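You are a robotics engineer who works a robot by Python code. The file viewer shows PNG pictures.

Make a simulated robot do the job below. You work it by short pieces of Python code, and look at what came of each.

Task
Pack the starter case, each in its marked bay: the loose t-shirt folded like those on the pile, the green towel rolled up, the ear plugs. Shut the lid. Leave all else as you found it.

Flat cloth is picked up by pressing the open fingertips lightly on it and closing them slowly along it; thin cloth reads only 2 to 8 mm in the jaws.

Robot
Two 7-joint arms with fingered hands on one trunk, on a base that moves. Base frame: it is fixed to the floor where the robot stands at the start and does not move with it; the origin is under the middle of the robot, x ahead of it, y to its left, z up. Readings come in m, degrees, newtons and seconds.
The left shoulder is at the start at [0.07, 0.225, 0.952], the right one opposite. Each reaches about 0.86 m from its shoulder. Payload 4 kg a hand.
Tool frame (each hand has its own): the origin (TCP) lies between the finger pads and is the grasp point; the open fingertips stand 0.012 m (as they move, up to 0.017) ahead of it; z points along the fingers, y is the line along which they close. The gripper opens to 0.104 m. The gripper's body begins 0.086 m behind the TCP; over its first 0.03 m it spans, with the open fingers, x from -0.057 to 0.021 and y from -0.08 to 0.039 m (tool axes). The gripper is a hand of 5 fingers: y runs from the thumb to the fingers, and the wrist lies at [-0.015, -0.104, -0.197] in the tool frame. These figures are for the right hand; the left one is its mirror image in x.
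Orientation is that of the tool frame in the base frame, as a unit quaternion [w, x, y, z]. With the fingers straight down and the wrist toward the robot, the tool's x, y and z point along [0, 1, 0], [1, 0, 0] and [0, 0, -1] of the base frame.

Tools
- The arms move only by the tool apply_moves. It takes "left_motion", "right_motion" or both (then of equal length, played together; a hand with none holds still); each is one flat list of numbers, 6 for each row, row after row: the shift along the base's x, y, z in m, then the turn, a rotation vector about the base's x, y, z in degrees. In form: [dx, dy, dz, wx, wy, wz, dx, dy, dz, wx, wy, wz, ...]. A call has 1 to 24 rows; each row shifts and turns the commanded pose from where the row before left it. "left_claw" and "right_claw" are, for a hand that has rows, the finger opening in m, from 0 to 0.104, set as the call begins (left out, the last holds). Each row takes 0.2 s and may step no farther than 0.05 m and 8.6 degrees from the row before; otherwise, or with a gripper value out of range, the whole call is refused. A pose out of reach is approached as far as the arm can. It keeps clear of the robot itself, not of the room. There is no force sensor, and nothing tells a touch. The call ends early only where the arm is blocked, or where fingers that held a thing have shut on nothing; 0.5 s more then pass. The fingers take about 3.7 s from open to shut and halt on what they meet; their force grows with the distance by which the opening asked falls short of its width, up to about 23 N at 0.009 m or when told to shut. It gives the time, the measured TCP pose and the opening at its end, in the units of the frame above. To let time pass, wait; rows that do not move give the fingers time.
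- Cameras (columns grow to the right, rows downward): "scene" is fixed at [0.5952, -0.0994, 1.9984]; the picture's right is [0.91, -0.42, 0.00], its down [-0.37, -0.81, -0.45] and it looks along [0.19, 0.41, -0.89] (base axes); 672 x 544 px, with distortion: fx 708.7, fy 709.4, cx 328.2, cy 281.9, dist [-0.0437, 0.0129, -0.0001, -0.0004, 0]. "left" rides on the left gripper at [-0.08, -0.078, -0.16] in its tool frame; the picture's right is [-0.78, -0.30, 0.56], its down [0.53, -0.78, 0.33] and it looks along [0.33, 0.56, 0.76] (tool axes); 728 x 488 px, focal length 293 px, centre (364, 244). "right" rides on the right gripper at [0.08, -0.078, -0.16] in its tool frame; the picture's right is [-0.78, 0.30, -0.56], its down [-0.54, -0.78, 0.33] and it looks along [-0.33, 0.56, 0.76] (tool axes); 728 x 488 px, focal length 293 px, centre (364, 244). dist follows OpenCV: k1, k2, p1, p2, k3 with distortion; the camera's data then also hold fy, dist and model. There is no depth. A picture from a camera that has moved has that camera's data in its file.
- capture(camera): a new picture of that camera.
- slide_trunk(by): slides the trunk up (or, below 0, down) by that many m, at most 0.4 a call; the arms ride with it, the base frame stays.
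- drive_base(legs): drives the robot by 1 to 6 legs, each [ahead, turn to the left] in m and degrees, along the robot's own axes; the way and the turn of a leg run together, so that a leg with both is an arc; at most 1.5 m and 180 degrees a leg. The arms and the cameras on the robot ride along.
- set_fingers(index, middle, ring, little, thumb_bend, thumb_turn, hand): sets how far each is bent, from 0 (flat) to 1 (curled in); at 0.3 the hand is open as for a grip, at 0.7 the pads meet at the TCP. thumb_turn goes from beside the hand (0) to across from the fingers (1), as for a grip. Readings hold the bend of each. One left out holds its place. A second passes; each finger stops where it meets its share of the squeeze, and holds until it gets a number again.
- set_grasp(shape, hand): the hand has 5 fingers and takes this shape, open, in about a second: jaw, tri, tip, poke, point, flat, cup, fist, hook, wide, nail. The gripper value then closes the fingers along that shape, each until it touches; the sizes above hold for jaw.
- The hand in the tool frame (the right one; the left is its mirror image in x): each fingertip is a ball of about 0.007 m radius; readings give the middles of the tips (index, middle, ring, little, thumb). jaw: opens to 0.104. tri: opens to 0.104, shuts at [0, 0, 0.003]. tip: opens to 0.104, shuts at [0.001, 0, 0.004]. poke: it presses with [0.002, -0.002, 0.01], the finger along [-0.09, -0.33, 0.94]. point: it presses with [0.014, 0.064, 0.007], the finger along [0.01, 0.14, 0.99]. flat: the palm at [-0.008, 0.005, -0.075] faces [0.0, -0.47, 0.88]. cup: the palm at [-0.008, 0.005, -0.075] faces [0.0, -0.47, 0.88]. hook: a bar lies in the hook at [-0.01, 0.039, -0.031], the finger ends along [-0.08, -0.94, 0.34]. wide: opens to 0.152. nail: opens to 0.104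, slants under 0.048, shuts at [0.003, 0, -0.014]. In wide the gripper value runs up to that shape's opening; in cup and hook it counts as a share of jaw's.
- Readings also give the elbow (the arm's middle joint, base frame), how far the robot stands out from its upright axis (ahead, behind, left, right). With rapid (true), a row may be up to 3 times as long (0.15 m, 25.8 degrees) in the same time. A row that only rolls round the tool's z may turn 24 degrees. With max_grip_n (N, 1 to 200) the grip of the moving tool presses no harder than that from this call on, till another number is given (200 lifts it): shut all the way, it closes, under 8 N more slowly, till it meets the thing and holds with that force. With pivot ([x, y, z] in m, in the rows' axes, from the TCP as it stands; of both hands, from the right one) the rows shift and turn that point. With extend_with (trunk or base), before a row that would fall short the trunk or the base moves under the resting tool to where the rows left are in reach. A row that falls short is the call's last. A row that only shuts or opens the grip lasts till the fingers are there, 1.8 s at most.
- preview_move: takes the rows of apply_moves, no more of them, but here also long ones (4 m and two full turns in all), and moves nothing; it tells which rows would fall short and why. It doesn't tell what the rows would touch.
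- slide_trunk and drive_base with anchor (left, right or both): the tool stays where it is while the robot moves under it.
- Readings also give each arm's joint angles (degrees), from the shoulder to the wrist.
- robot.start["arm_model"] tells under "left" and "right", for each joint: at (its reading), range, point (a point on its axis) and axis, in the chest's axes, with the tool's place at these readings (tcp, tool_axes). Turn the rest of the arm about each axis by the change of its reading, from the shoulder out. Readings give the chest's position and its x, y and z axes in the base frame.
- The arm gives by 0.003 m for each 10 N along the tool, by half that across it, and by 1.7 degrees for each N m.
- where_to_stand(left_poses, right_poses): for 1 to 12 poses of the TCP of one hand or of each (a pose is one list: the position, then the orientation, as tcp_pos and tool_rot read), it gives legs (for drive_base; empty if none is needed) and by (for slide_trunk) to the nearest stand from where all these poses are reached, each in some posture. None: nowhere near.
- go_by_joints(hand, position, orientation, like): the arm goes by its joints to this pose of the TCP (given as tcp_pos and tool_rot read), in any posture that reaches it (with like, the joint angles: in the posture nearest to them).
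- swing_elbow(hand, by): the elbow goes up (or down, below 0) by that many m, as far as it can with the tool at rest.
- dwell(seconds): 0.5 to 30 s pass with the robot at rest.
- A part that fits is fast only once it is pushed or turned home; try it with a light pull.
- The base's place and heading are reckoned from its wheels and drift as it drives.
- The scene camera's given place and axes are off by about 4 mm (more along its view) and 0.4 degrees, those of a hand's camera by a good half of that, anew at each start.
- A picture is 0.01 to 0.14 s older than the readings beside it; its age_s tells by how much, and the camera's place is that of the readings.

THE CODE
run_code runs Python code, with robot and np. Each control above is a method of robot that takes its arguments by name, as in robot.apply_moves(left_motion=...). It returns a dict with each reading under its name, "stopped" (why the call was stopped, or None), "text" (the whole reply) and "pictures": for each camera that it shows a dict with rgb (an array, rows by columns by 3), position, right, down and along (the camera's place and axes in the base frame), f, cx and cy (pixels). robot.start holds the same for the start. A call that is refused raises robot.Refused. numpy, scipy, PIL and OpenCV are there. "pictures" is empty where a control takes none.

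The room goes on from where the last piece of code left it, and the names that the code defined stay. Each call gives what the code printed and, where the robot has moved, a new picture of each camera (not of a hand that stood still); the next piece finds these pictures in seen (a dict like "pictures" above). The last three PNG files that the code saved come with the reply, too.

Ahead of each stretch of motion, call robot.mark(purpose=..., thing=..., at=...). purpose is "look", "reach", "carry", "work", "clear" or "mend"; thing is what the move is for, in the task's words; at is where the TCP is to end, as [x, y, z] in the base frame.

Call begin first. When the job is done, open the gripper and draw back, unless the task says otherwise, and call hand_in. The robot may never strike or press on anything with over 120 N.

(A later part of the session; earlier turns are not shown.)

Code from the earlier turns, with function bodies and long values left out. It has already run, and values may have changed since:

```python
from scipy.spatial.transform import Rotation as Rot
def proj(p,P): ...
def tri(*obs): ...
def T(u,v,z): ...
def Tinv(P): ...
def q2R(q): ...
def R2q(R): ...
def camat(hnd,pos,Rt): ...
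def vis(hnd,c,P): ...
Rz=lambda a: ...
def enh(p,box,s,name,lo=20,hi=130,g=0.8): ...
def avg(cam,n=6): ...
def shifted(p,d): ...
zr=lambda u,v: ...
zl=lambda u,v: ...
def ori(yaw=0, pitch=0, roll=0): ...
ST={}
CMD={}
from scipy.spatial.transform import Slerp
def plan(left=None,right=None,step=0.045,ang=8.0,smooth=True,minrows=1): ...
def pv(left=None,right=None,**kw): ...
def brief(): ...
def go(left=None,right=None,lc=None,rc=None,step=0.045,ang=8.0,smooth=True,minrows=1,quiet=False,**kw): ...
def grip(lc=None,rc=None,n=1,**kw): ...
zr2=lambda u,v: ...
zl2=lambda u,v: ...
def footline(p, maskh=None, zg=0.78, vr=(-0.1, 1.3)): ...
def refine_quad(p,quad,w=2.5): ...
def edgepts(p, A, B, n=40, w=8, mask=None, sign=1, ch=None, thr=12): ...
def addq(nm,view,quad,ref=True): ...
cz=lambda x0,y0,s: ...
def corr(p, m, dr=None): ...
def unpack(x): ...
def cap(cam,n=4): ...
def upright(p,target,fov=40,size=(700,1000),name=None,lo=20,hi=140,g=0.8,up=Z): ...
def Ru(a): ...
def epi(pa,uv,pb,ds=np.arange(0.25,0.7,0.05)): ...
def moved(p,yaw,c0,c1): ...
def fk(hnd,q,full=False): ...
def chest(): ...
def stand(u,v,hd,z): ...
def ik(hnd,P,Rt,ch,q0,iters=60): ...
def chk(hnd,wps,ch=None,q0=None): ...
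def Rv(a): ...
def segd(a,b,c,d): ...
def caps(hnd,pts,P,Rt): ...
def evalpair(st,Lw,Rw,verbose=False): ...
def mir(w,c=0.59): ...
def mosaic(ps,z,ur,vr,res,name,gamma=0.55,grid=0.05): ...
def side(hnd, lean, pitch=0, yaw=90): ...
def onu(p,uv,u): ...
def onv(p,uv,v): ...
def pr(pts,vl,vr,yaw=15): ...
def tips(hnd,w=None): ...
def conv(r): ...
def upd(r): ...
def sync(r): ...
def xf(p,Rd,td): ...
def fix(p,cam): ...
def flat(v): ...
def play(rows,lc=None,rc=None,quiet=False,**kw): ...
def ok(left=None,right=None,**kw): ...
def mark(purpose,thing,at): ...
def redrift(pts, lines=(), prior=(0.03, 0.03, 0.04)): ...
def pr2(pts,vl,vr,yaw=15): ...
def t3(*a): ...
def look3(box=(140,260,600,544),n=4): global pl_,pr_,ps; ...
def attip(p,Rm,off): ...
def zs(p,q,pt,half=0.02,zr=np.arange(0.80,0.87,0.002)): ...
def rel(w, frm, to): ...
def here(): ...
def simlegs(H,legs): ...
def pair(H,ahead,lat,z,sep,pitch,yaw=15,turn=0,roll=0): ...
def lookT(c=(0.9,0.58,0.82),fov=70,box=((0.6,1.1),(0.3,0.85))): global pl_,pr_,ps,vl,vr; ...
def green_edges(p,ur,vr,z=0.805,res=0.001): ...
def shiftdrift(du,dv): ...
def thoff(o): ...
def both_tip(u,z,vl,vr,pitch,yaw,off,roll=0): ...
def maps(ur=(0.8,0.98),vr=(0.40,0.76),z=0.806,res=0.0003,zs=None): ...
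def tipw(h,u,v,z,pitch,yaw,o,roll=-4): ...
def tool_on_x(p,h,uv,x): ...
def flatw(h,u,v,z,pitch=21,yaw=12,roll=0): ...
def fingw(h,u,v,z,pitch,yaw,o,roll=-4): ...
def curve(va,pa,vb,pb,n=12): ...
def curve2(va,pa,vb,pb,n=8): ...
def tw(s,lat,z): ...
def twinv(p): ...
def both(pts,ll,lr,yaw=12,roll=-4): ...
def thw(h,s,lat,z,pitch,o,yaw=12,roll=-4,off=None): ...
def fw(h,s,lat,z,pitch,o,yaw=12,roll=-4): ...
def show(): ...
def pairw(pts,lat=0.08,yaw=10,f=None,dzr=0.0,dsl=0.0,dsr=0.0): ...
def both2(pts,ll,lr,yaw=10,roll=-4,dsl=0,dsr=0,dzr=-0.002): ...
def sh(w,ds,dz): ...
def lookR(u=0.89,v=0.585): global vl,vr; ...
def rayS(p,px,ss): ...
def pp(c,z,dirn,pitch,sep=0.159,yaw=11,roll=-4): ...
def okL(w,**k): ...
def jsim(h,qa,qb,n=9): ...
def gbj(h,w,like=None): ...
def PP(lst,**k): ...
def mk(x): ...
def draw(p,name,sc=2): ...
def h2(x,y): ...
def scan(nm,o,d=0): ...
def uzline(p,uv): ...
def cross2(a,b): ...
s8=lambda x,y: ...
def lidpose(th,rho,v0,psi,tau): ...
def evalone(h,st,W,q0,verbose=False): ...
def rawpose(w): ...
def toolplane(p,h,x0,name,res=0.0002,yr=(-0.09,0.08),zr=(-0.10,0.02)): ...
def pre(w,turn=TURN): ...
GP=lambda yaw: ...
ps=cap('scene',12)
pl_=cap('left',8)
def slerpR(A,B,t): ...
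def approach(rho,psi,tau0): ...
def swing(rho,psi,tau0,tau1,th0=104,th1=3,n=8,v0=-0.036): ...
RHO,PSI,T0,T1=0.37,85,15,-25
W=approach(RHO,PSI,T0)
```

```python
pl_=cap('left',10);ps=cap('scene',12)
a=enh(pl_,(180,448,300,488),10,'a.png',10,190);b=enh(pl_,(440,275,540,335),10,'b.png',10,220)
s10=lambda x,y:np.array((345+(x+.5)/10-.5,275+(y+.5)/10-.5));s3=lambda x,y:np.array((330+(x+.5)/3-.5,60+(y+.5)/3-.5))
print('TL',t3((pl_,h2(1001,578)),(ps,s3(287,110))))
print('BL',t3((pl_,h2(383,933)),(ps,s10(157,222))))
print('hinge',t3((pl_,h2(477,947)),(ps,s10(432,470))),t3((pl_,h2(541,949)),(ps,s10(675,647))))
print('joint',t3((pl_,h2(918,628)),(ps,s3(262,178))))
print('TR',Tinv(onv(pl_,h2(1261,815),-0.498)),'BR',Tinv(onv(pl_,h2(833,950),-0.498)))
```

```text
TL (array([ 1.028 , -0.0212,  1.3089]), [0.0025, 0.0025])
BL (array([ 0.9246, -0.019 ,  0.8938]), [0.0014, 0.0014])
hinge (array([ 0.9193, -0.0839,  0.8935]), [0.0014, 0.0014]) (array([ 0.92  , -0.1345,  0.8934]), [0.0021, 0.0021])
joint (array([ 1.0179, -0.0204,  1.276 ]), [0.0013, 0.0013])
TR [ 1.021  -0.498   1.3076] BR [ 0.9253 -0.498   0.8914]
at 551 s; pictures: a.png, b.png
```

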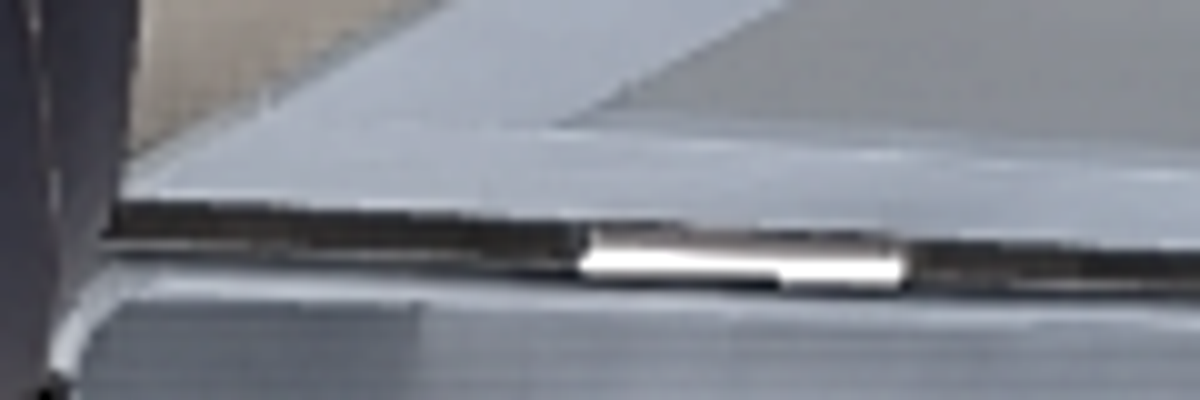

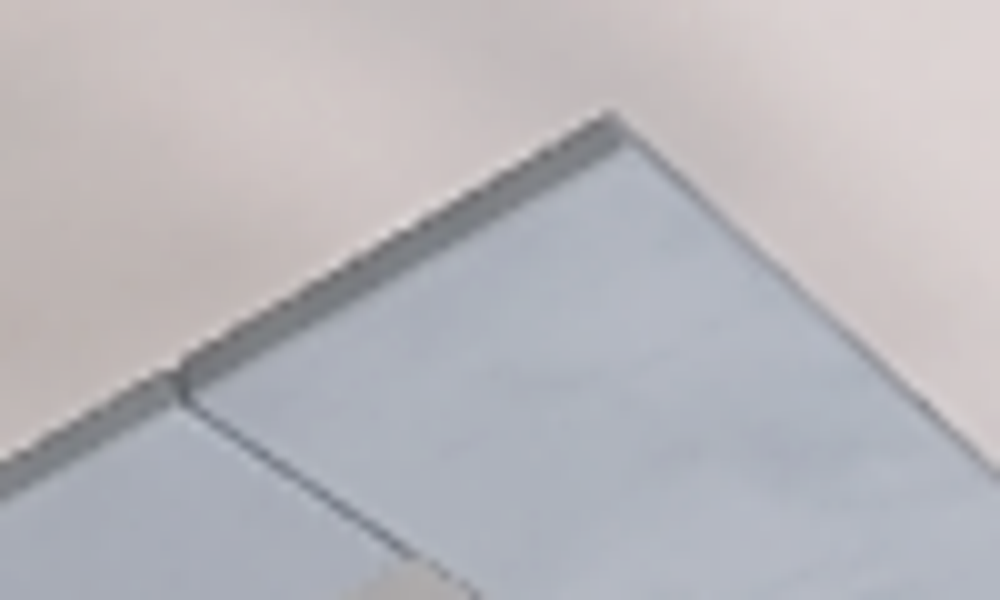

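```python
shiftdrift(0.005,0);HG=np.array([0.926,0,0.886])
W=[lidpose(104,RHO,0.015,PSI,T0),lidpose(104,RHO,-0.035,PSI,T0)]
print(ok(W+swing(RHO,PSI,T0,T1,n=8)[1:],None))
print(evalone('left',here(),W+swing(RHO,PSI,T0,T1,n=11)[1:],ST['left_joint angles'],True)[:3])
go(W,None,lc=0.03,step=0.016)
look3((330,60,560,330))
```

```text
(True, 'ok 17')
[ 61.  95. -67.  94. 108.  -9.  79.] 0.0 0.0 elbow [0.61 0.35 1.31] wrist [0.87 0.18 1.28]
[ 51.  89. -54.  96.  67. -12. 117.] 0.0 0.1 elbow [0.63 0.33 1.3 ] wrist [0.87 0.13 1.28]
[ 118.   99. -121.  109.   35.   -8.  139.] 0.001 0.3 elbow [0.59 0.36 1.27] wrist [0.81 0.14 1.27]
[ 134.  112. -133.  119.   39.   -7.  119.] 0.001 0.2 elbow [0.55 0.37 1.21] wrist [0.76 0.15 1.24]
[ 129.  121. -133.  127.   66.    2.   79.] 0.001 0.2 elbow [0.5  0.38 1.19] wrist [0.71 0.16 1.21]
[  91.  114. -119.  132.   77.   32.   60.] 0.0 0.1 elbow [0.51 0.4  1.29] wrist [0.67 0.16 1.18]
[  77.  112. -121.  134.   68.   48.   50.] 0.0 0.0 elbow [0.52 0.4  1.31] wrist [0.64 0.17 1.14]
[  63.  105. -122.  132.   62.   63.   34.] 0.0 0.0 elbow [0.56 0.38 1.32] wrist [0.61 0.18 1.09]
[  47.   95. -119.  127.   58.   74.   18.] 0.0 0.0 elbow [0.6  0.35 1.3 ] wrist [0.58 0.18 1.04]
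[  32.   86. -112.  120.   54.   78.    4.] 0.0 0.0 elbow [0.63 0.33 1.26] wrist [0.57 0.18 1.  ]
[  21.   78. -104.  111.   50.   78.   -7.] 0.0 0.0 elbow [0.63 0.32 1.22] wrist [0.56 0.19 0.95]
[ 13.  71. -98. 101.  47.  77. -15.] 0.0 0.0 elbow [0.62 0.31 1.17] wrist [0.55 0.19 0.9 ]
(np.float64(0.001), 10, np.float64(1.17))
left [ 1.0175 -0.0337  1.2458] err [0.0001 0.0013 0.0013] 0.4 open 0.0281 q [56.1, 89.6, -58.6, 95.8, 68.3, -12.8, 116.5] elbow [0.63 0.33 1.3 ]
right [ 0.3817 -0.5443  1.0102] err [-0.0003  0.0011  0.0013] 0.2 open 0.037 q [41.0, 91.7, -84.6, 135.0, -37.1, -33.3, 110.9] elbow [-0.06 -0.54  1.29]
t 553.1 chest [ 0.2205 -0.052   1.2997] stopped None
at 553 s; pictures: scene, left, s.png, l.png, r.png
```

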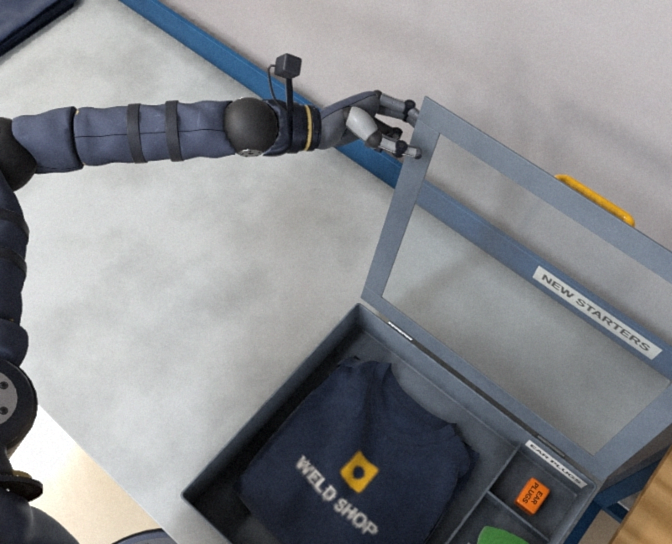

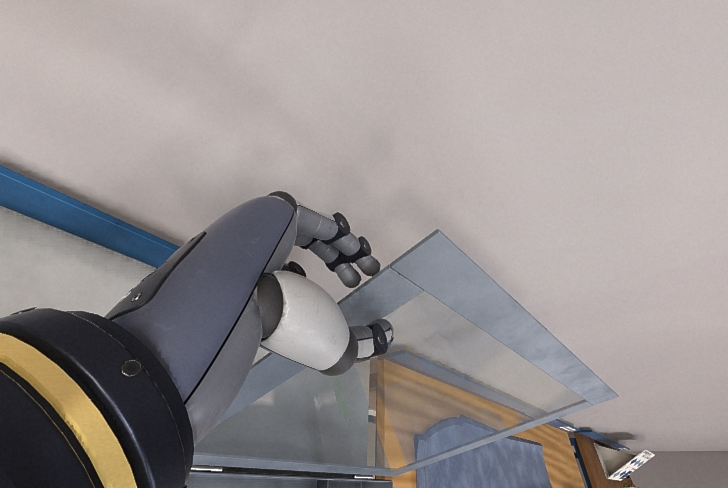

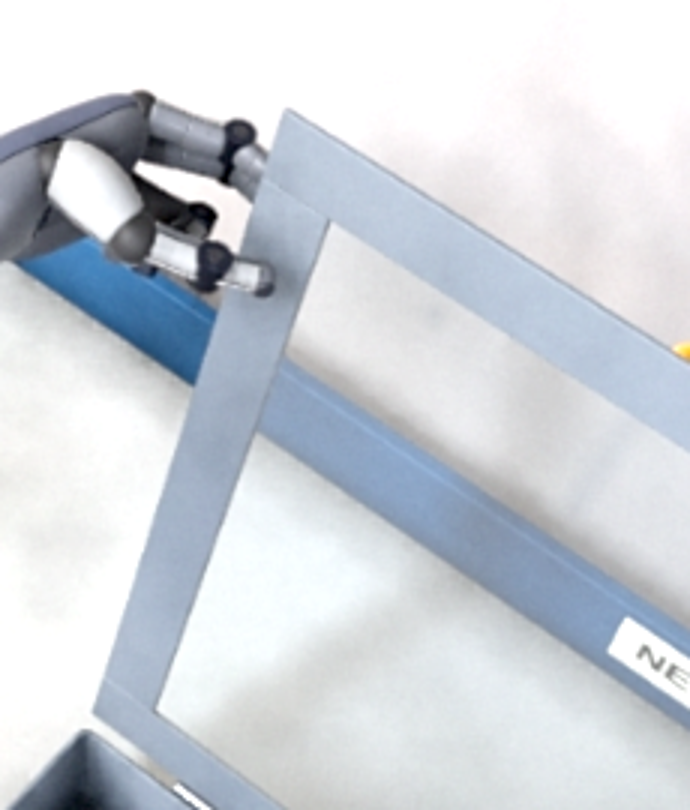

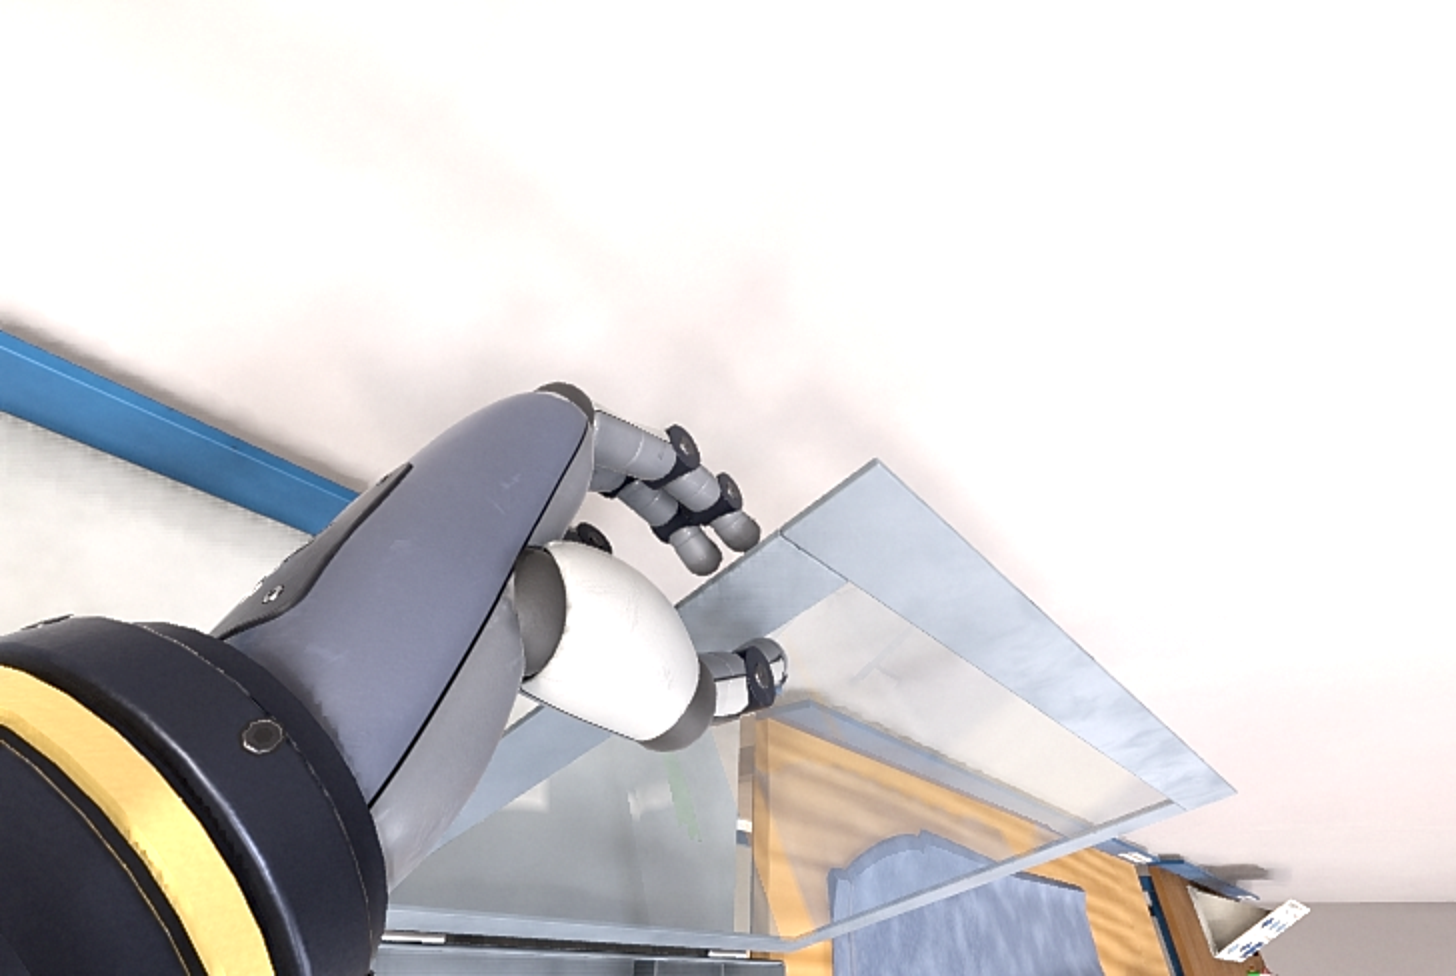

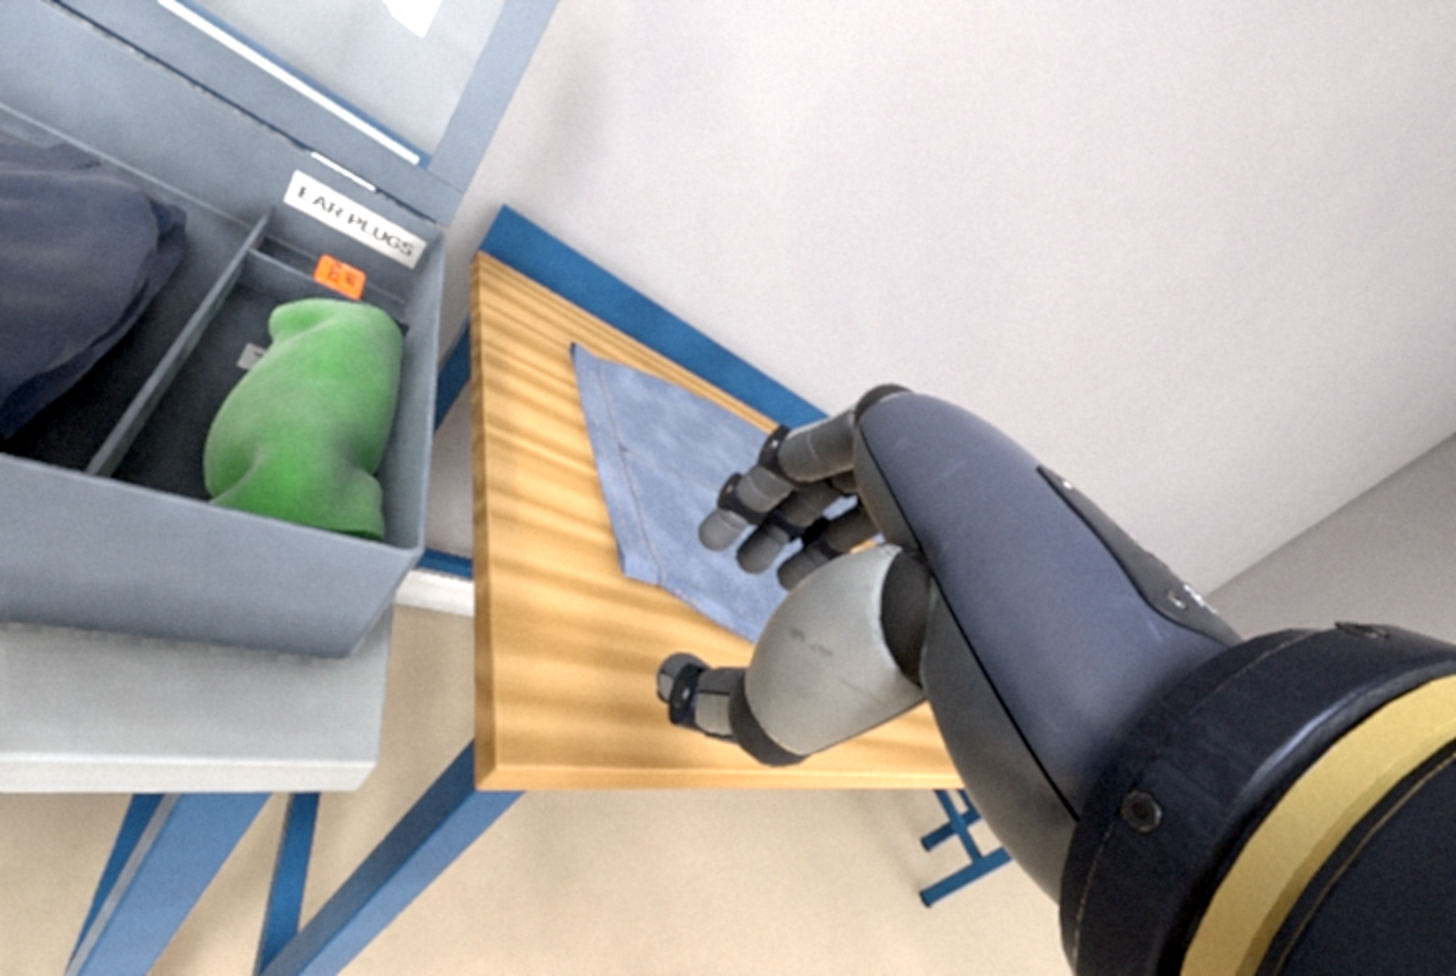

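```python
tauf=lambda th:np.interp(th,[3,55,88,104],[-25,-22,-6,15])
def arc(a,b,n=None,v0=-0.037): return [lidpose(th,RHO,v0,PSI,tauf(th)) for th in np.linspace(a,b,n or int(abs(a-b)/4)+2)[1:]]
print(ok(arc(104,3),None));print(evalone('left',here(),arc(104,3,13),ST['left_joint angles'],True)[:3])
mark('work','lid',lidpose(3,RHO,-0.037,PSI,-25)[0])
go([lidpose(104,RHO,-0.037,PSI,15)],None,lc=0.011,minrows=3,max_grip_n=20)
go(arc(104,55),None,step=0.022,ang=4)
look3((250,60,672,400));print(ST['left_fingertips'])
```

```text
(True, 'ok 16')
[  8. 103. -26. 100.  70.  14. 119.] 0.0 0.1 elbow [0.62 0.34 1.37] wrist [0.85 0.15 1.27]
[  9. 109. -35. 104.  66.  32. 118.] 0.0 0.0 elbow [0.61 0.33 1.4 ] wrist [0.83 0.17 1.25]
[ 18. 112. -48. 112.  69.  38. 104.] 0.0 0.0 elbow [0.59 0.34 1.41] wrist [0.79 0.18 1.24]
[ 22. 114. -56. 118.  69.  45.  91.] 0.0 0.0 elbow [0.58 0.35 1.41] wrist [0.75 0.18 1.22]
[ 23. 114. -64. 124.  66.  51.  79.] 0.0 0.0 elbow [0.57 0.35 1.41] wrist [0.72 0.18 1.2 ]
[ 24. 114. -71. 128.  63.  55.  65.] 0.0 0.0 elbow [0.57 0.35 1.41] wrist [0.69 0.19 1.17]
[ 23. 110. -79. 131.  61.  59.  47.] 0.0 0.0 elbow [0.58 0.36 1.39] wrist [0.65 0.19 1.14]
[ 20. 104. -85. 130.  58.  64.  30.] 0.0 0.0 elbow [0.6  0.35 1.36] wrist [0.62 0.19 1.1 ]
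[ 15.  96. -88. 127.  55.  67.  15.] 0.0 0.0 elbow [0.61 0.35 1.31] wrist [0.59 0.19 1.05]
[ 10.  87. -89. 120.  52.  70.   3.] 0.0 0.0 elbow [0.62 0.34 1.27] wrist [0.57 0.19 1.  ]
[  6.  79. -87. 112.  48.  72.  -6.] 0.0 0.0 elbow [0.62 0.33 1.22] wrist [0.56 0.19 0.95]
[  2.  71. -84. 101.  44.  74. -12.] 0.0 0.0 elbow [0.6  0.32 1.17] wrist [0.55 0.19 0.9 ]
(np.float64(0.0), 13, np.float64(1.17))
left [ 1.0175 -0.0368  1.2455] err [0.     0.0002 0.001 ] 0.4 open 0.0115 q [56.1, 89.2, -58.5, 95.9, 66.9, -13.1, 117.7] elbow [0.63 0.33 1.3 ]
right [ 0.3818 -0.5445  1.0101] err [-0.0003  0.0009  0.0012] 0.2 open 0.037 q [41.0, 91.7, -84.6, 135.0, -37.1, -33.3, 110.9] elbow [-0.06 -0.54  1.29]
t 554.4 chest [ 0.2205 -0.0521  1.2997] stopped None
left [ 0.714  -0.0367  1.1911] err [-0.0014  0.0003  0.0009] 0.3 open 0.0097 q [135.6, 135.6, -134.5, 127.4, 141.7, -36.1, -21.5] elbow [0.44 0.36 1.13]
right [ 0.3813 -0.5445  1.0103] err [-0.0007  0.001   0.0014] 0.2 open 0.037 q [30.8, 91.8, -74.4, 135.1, -37.3, -33.5, 111.4] elbow [-0.06 -0.54  1.3 ]
t 558.4 chest [ 0.2199 -0.0521  1.2992] stopped None
[[-0.0086, 0.0128, 0.0041], [0.0091, 0.0122, 0.0039], [0.0241, -0.0069, -0.0557], [0.0357, -0.009, -0.0614], [0.0013, -0.015, 0.0031]]
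at 558 s; pictures: scene, left, s.png, l.png, r.png
```

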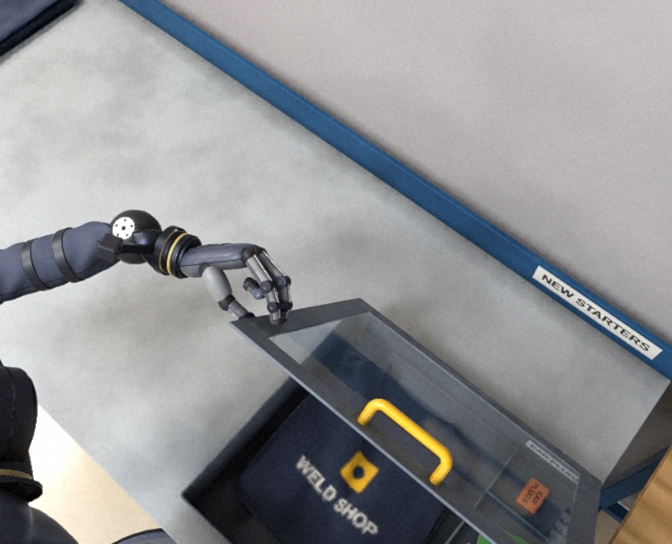

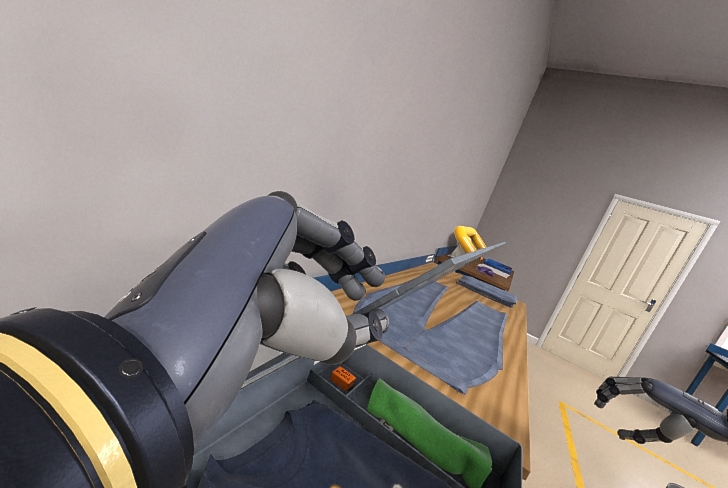

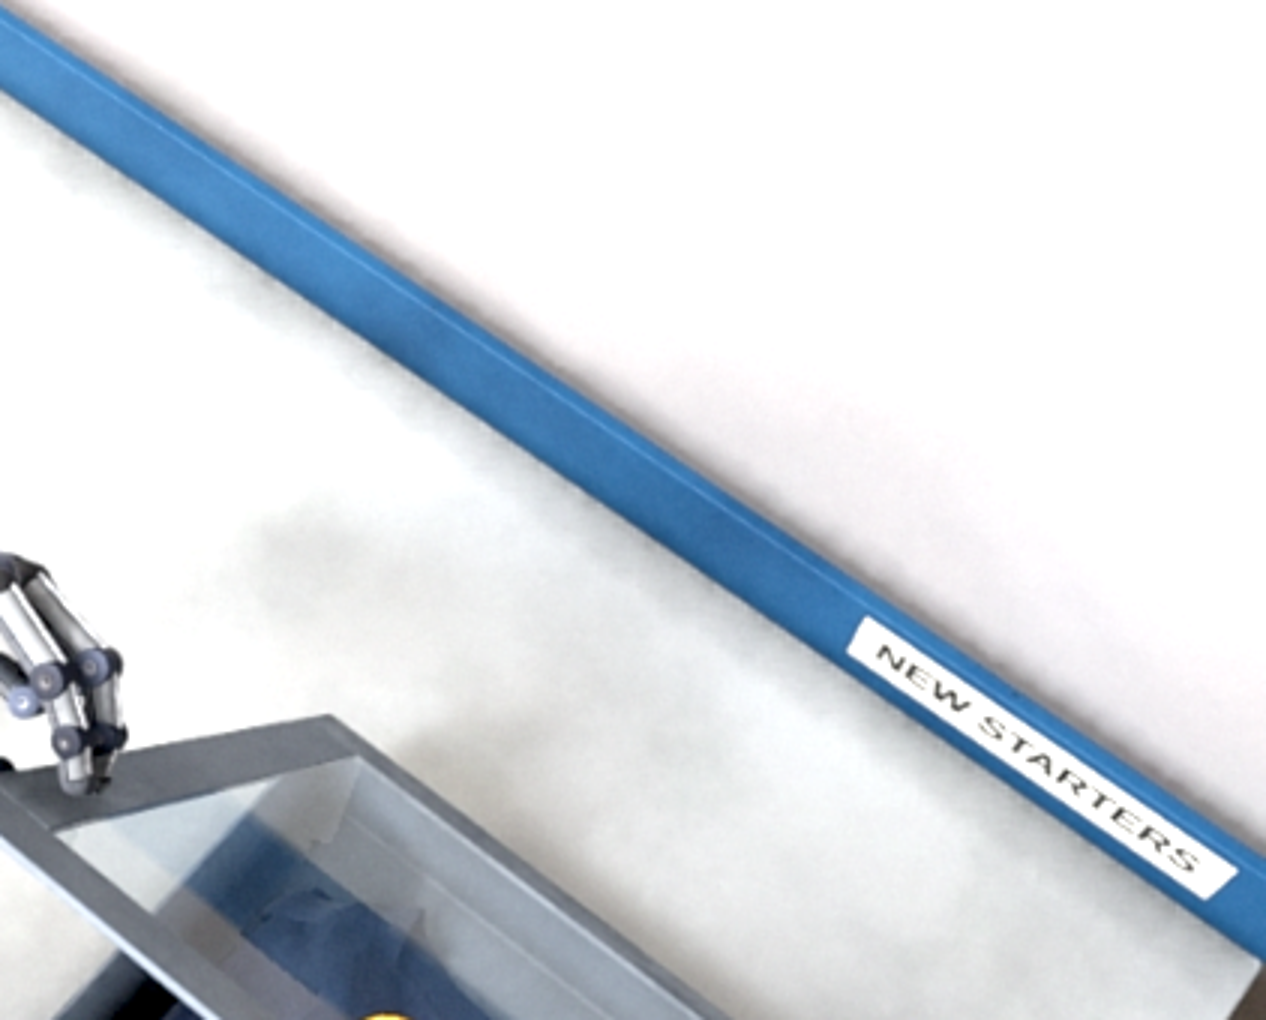

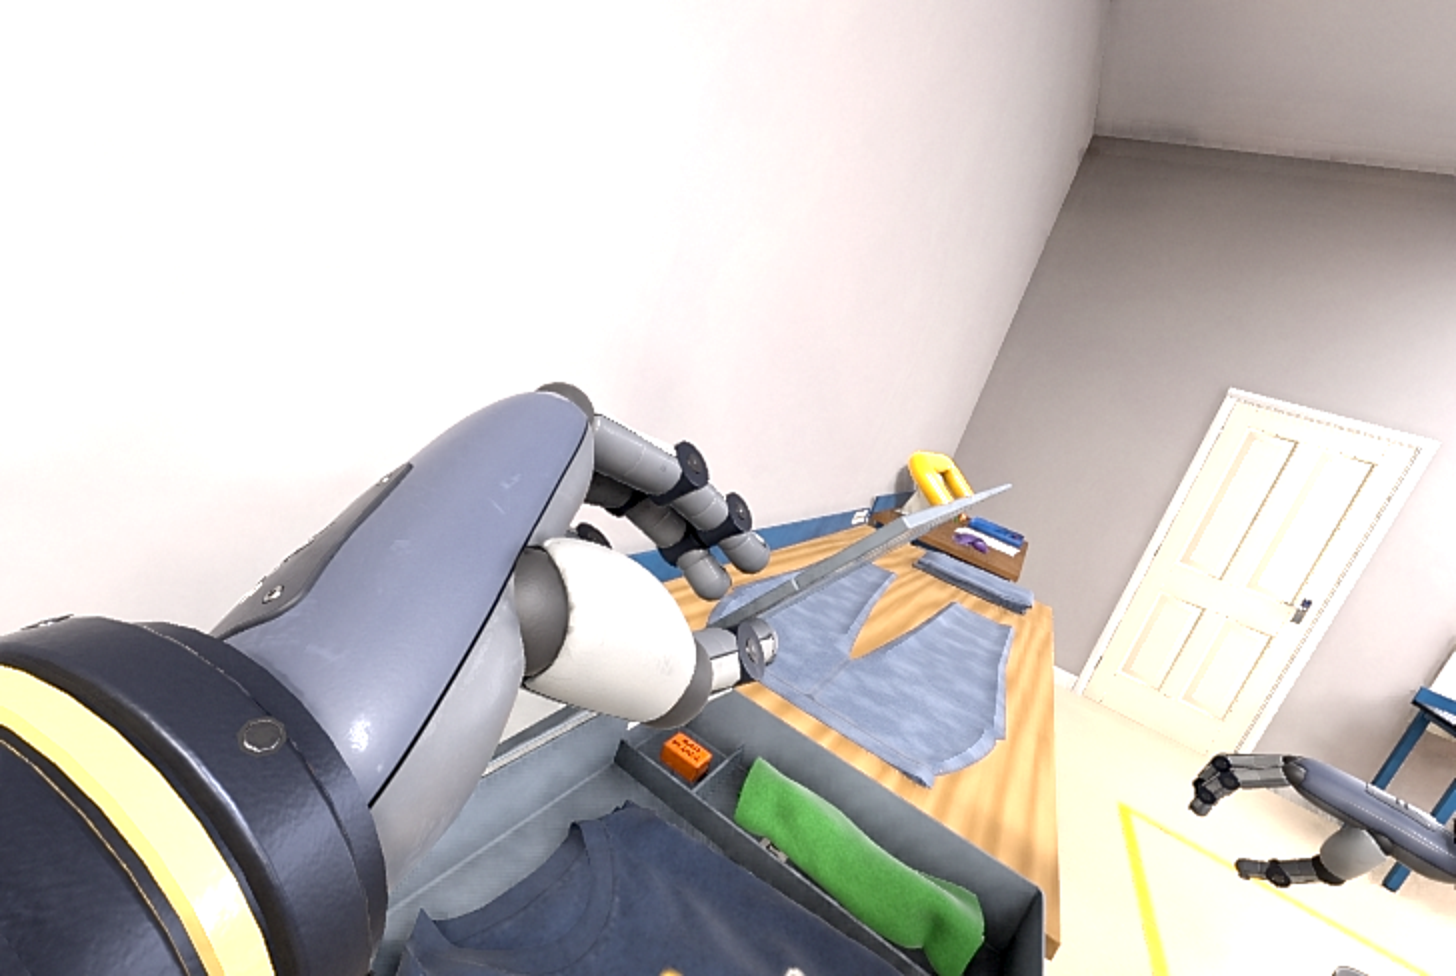

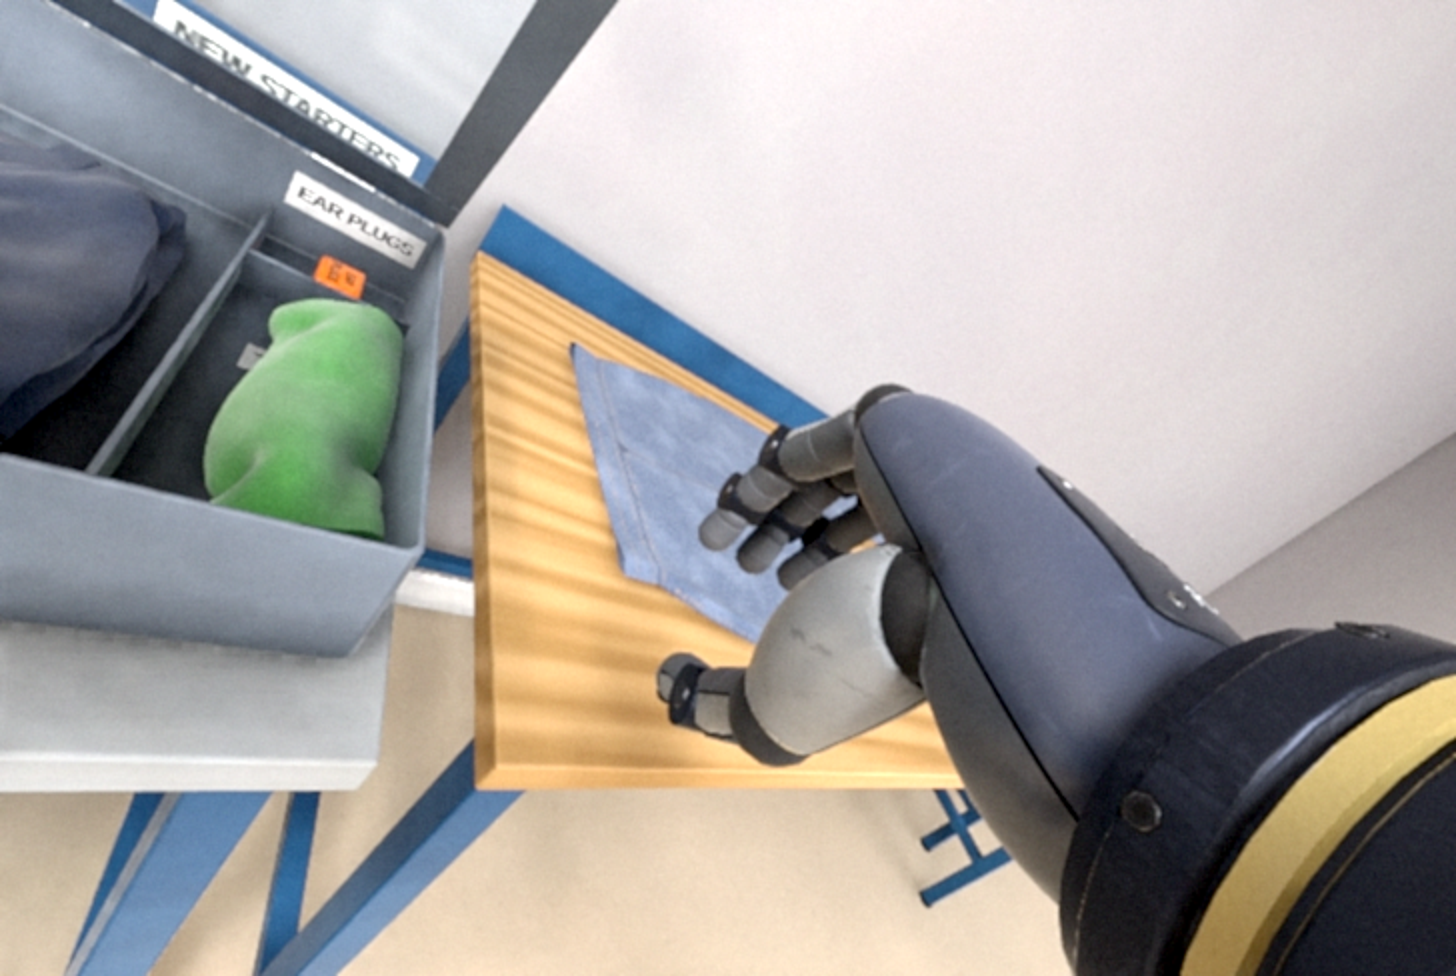

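```python
enh(pl_,(320,220,520,370),6,'l.png',10,220)
def hpose(th,pitch,back=0.0,v0=-0.258,yaw=0,rh=0.417,nh=0.033):
    t=np.radians(th);r=np.array([-np.cos(t),0,np.sin(t)]);n=np.array([np.sin(t),0,np.cos(t)]);Rm=ori(yaw,pitch,0)
    return attip(HG+rh*r+nh*n+[0,v0,0],Rm,[-0.012,0,0.001+back])
for thE in(25,15):
    La=arc(55,thE,4)
    print(thE,'left',ok(La,None),evalone('left',here(),La,ST['left_joint angles'],True)[:3])
    hp=hpose(thE,5,0.06)
    Ra=[((0.46,-0.58,hp[0][2]-0.02),ori(-15,15)),((0.51,-0.42,hp[0][2]+0.01),ori(-6,8)),hp,hpose(thE,5),hpose(thE/2,10),hpose(0,15)]
    print('right',ok(None,Ra),evalone('right',here(),Ra,ST['right_joint angles'],True)[:3])
```

```text
[ 132.  144. -139.  131.  143.  -40.  -42.] 0.001 0.7 elbow [0.39 0.36 1.11] wrist [0.65 0.18 1.14]
[ 127.  144. -144.  130.  150.  -44.  -68.] 0.014 6.1 elbow [0.38 0.37 1.13] wrist [0.63 0.19 1.11]
[ 125.  144. -144.  126.  152.  -49.  -91.] 0.063 14.4 elbow [0.37 0.37 1.14] wrist [0.63 0.2  1.09]
25 left (False, 'left hand would fall short: row 4, 5 (row 4: joint 2, 3 at its end (1 is at the shoulder); short by 0.026 m and 4.0 degrees; another posture of the arm reaches the last pose; with extend_with the robo') (np.float64(0.063), 3, np.float64(1.11))
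[ 51.  78. -48. 125.  64. -50.  29.] 0.0 0.0 elbow [ 0.   -0.57  1.26] wrist [ 0.31 -0.56  1.3 ]
[ 66.  51. -53. 134.  60. -81.  43.] 0.0 0.0 elbow [ 0.15 -0.59  1.22] wrist [ 0.38 -0.42  1.34]
[ 77.  19. -70. 131.  51. -94.  65.] 0.0 0.0 elbow [ 0.33 -0.53  1.24] wrist [ 0.44 -0.26  1.34]
[ 75.  21. -81. 131.  42. -86.  67.] 0.0 0.0 elbow [ 0.32 -0.54  1.22] wrist [ 0.44 -0.26  1.28]
[ 63.  28. -93. 136.  18. -80.  71.] 0.0 0.0 elbow [ 0.27 -0.55  1.16] wrist [ 0.39 -0.26  1.19]
[  47.   33. -100.  130.   -8.  -68.   73.] 0.0 0.0 elbow [ 0.2  -0.53  1.1 ] wrist [ 0.36 -0.26  1.08]
right (True, 'ok 17') (np.float64(0.0), 8, np.float64(1.1))
[ 130.  144. -142.  131.  146.  -41.  -51.] 0.004 2.5 elbow [0.39 0.36 1.12] wrist [0.64 0.18 1.13]
[ 125.  144. -144.  128.  152.  -47.  -84.] 0.046 11.6 elbow [0.38 0.37 1.14] wrist [0.63 0.2  1.1 ]
[ 127.  144. -144.  121.  151.  -55. -109.] 0.119 22.2 elbow [0.38 0.37 1.13] wrist [0.65 0.22 1.08]
15 left (False, 'left hand would fall short: row 4, 5, 6 (row 4: joint 2, 3 at its end (1 is at the shoulder); short by 0.044 m and 7.0 degrees; another posture of the arm reaches the last pose; with extend_with the r') (np.float64(0.119), 3, np.float64(1.12))
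[ 51.  78. -62. 124.  52. -39.  35.] 0.0 0.0 elbow [ 0.   -0.57  1.25] wrist [ 0.31 -0.56  1.23]
[ 61.  54. -62. 135.  49. -71.  45.] 0.0 0.0 elbow [ 0.13 -0.59  1.21] wrist [ 0.38 -0.42  1.28]
[ 79.  25. -86. 138.  42. -85.  74.] 0.0 0.0 elbow [ 0.3  -0.55  1.24] wrist [ 0.41 -0.26  1.27]
[ 72.  25. -94. 134.  30. -80.  74.] 0.0 0.0 elbow [ 0.29 -0.55  1.2 ] wrist [ 0.41 -0.26  1.21]
[  61.   29. -100.  135.   11.  -76.   75.] 0.0 0.0 elbow [ 0.26 -0.55  1.15] wrist [ 0.38 -0.26  1.15]
[  49.   33. -102.  130.   -8.  -69.   75.] 0.0 0.0 elbow [ 0.21 -0.53  1.11] wrist [ 0.36 -0.26  1.08]
right (True, 'ok 15') (np.float64(0.0), 6, np.float64(1.11))
at 558 s; pictures: scene, l.png
```

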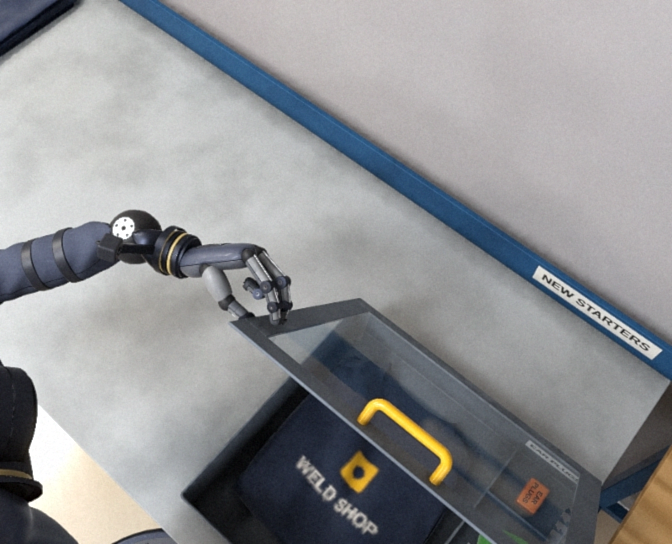

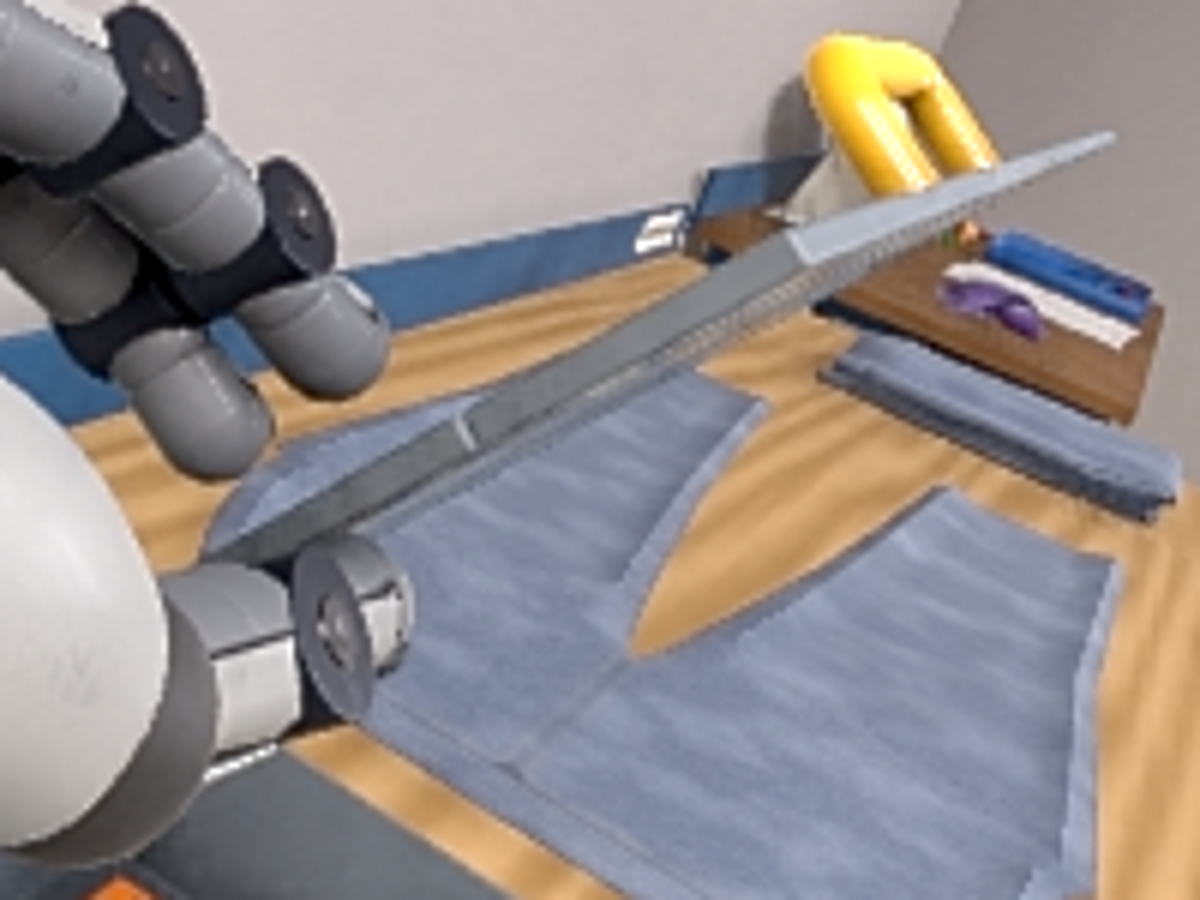

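```python
ps=cap('scene',12);enh(ps,(345,385,465,495),8,'s.png',15,220)
l6=lambda x,y:np.array((320+(x+.5)/6-.5,220+(y+.5)/6-.5))
Lc=Tinv(onv(pl_,l6(795,250),-0.0205));print('lid corner (mid-plane)',Lc,np.degrees(np.arctan2(Lc[2]-HG[2],HG[0]-Lc[0])),np.hypot(Lc[2]-HG[2],HG[0]-Lc[0]))
for xy,v_ in(((848,75),-0.213),((905,78),-0.305)): 
    b=Tinv(onv(pl_,l6(*xy),v_));d=b-Lc;t=np.radians(54);print(b,'radial',d@[-np.cos(t),0,np.sin(t)],'normal',d@[np.sin(t),0,np.cos(t)],proj(ps,T(*b)))
for thE in(46,43,40):
    print(thE,'left',ok(arc(55,thE,4),None,step=0.02))
for p0 in(-5,-12,-20):
    hp=hpose(44,p0,0.06)
    Ra=[((0.47,-0.57,1.16),ori(-15,12)),((0.56,-0.42,1.28),ori(-6,p0+6)),hp,hpose(44,p0),hpose(22,(p0+18)/2),hpose(0,18)]
    print(p0,'right',ok(None,Ra),evalone('right',here(),Ra,ST['right_joint angles'],p0==-12)[:3])
```

```text
lid corner (mid-plane) [ 0.6702 -0.0205  1.2373] 53.94068489488159 0.4344980886030064
[ 0.7032 -0.213   1.2411] radial -0.016285136095396117 normal 0.0288988590829336 [[376.6913 403.8596]]
[ 0.7058 -0.305   1.2395] radial -0.01904932286632885 normal 0.03010162669357704 [[445.2208 457.1472]]
46 left (True, 'ok 3')
43 left (True, 'ok 4')
40 left (True, 'ok 5')
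-5 right (True, 'ok 22') (np.float64(0.0), 11, np.float64(1.13))
[ 57.  72. -46. 124.  67. -61.  28.] 0.0 0.0 elbow [ 0.03 -0.58  1.25] wrist [ 0.33 -0.55  1.33]
[ 95.  35. -62. 106.  83. -95.  39.] 0.0 0.0 elbow [ 0.25 -0.58  1.33] wrist [ 0.48 -0.43  1.49]
[103.   4. -74.  86.  84. -90.  46.] 0.0 0.0 elbow [ 0.39 -0.47  1.38] wrist [ 0.6  -0.26  1.47]
[101.   7. -81.  94.  82. -83.  51.] 0.0 0.0 elbow [ 0.38 -0.49  1.36] wrist [ 0.59 -0.26  1.42]
[ 88.  22. -96. 131.  45. -75.  78.] 0.0 0.0 elbow [ 0.32 -0.55  1.29] wrist [ 0.44 -0.26  1.27]
[  56.   32. -110.  130.  -13.  -69.   84.] 0.0 0.0 elbow [ 0.23 -0.54  1.13] wrist [ 0.35 -0.26  1.08]
-12 right (True, 'ok 22') (np.float64(0.0), 13, np.float64(1.13))
-20 right (True, 'ok 23') (np.float64(0.0), 14, np.float64(1.13))
at 558 s; pictures: scene, s.png
```

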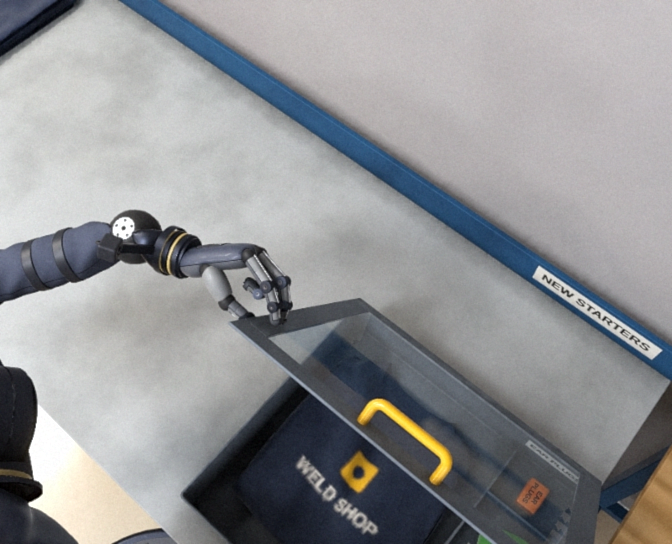

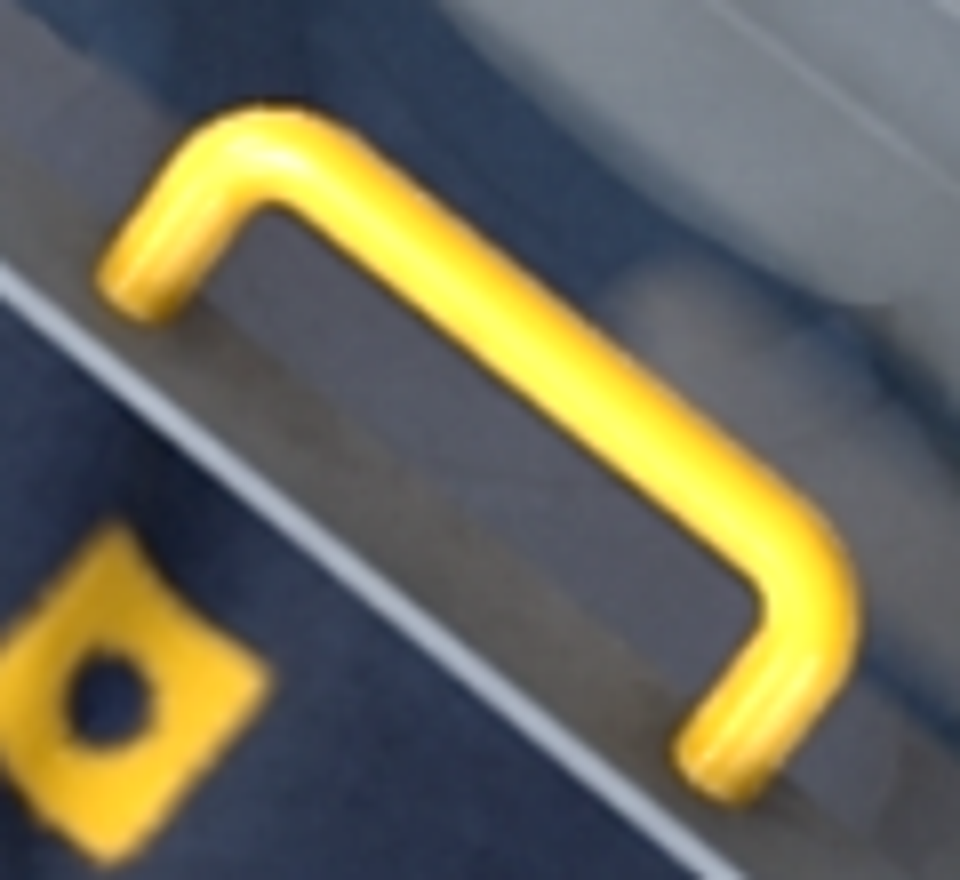

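```python
HP=lambda th,pitch,back=0.0:hpose(th,pitch,back,rh=0.4165,nh=0.0315)
La=[lidpose(th,RHO,-0.037,PSI,tauf(th)) for th in(50,45,41,41)]
Ra=[((0.43,-0.565,1.11),ori(-18,19)),((0.49,-0.52,1.20),ori(-12,6)),((0.56,-0.39,1.245),ori(-5,-7)),HP(40,-15,0.05)]
g,t_=ok(La,Ra,step=0.04,ang=6);print(t_);assert g
mark('reach','lid',HP(40,-15)[0])
go(La,Ra,rc=0.036,step=0.04,ang=6)
look3((250,300,560,544))
```

```text
ok 14
left [ 0.6475 -0.0365  1.1306] err [-0.0006  0.0005  0.0003] 0.3 open 0.0101 q [127.8, 146.3, -141.5, 131.6, 148.3, -40.2, -54.6] elbow [0.37 0.36 1.12]
right [ 0.6408 -0.2447  1.2283] err [0.0004 0.0013 0.0012] 0.3 open 0.037 q [95.9, 3.7, -70.3, 91.2, 79.3, -95.7, 47.9] elbow [ 0.4  -0.48  1.34]
t 562.5 chest [ 0.2203 -0.0522  1.298 ] stopped None
at 562 s; pictures: scene, right, left, s.png, l.png, r.png
```

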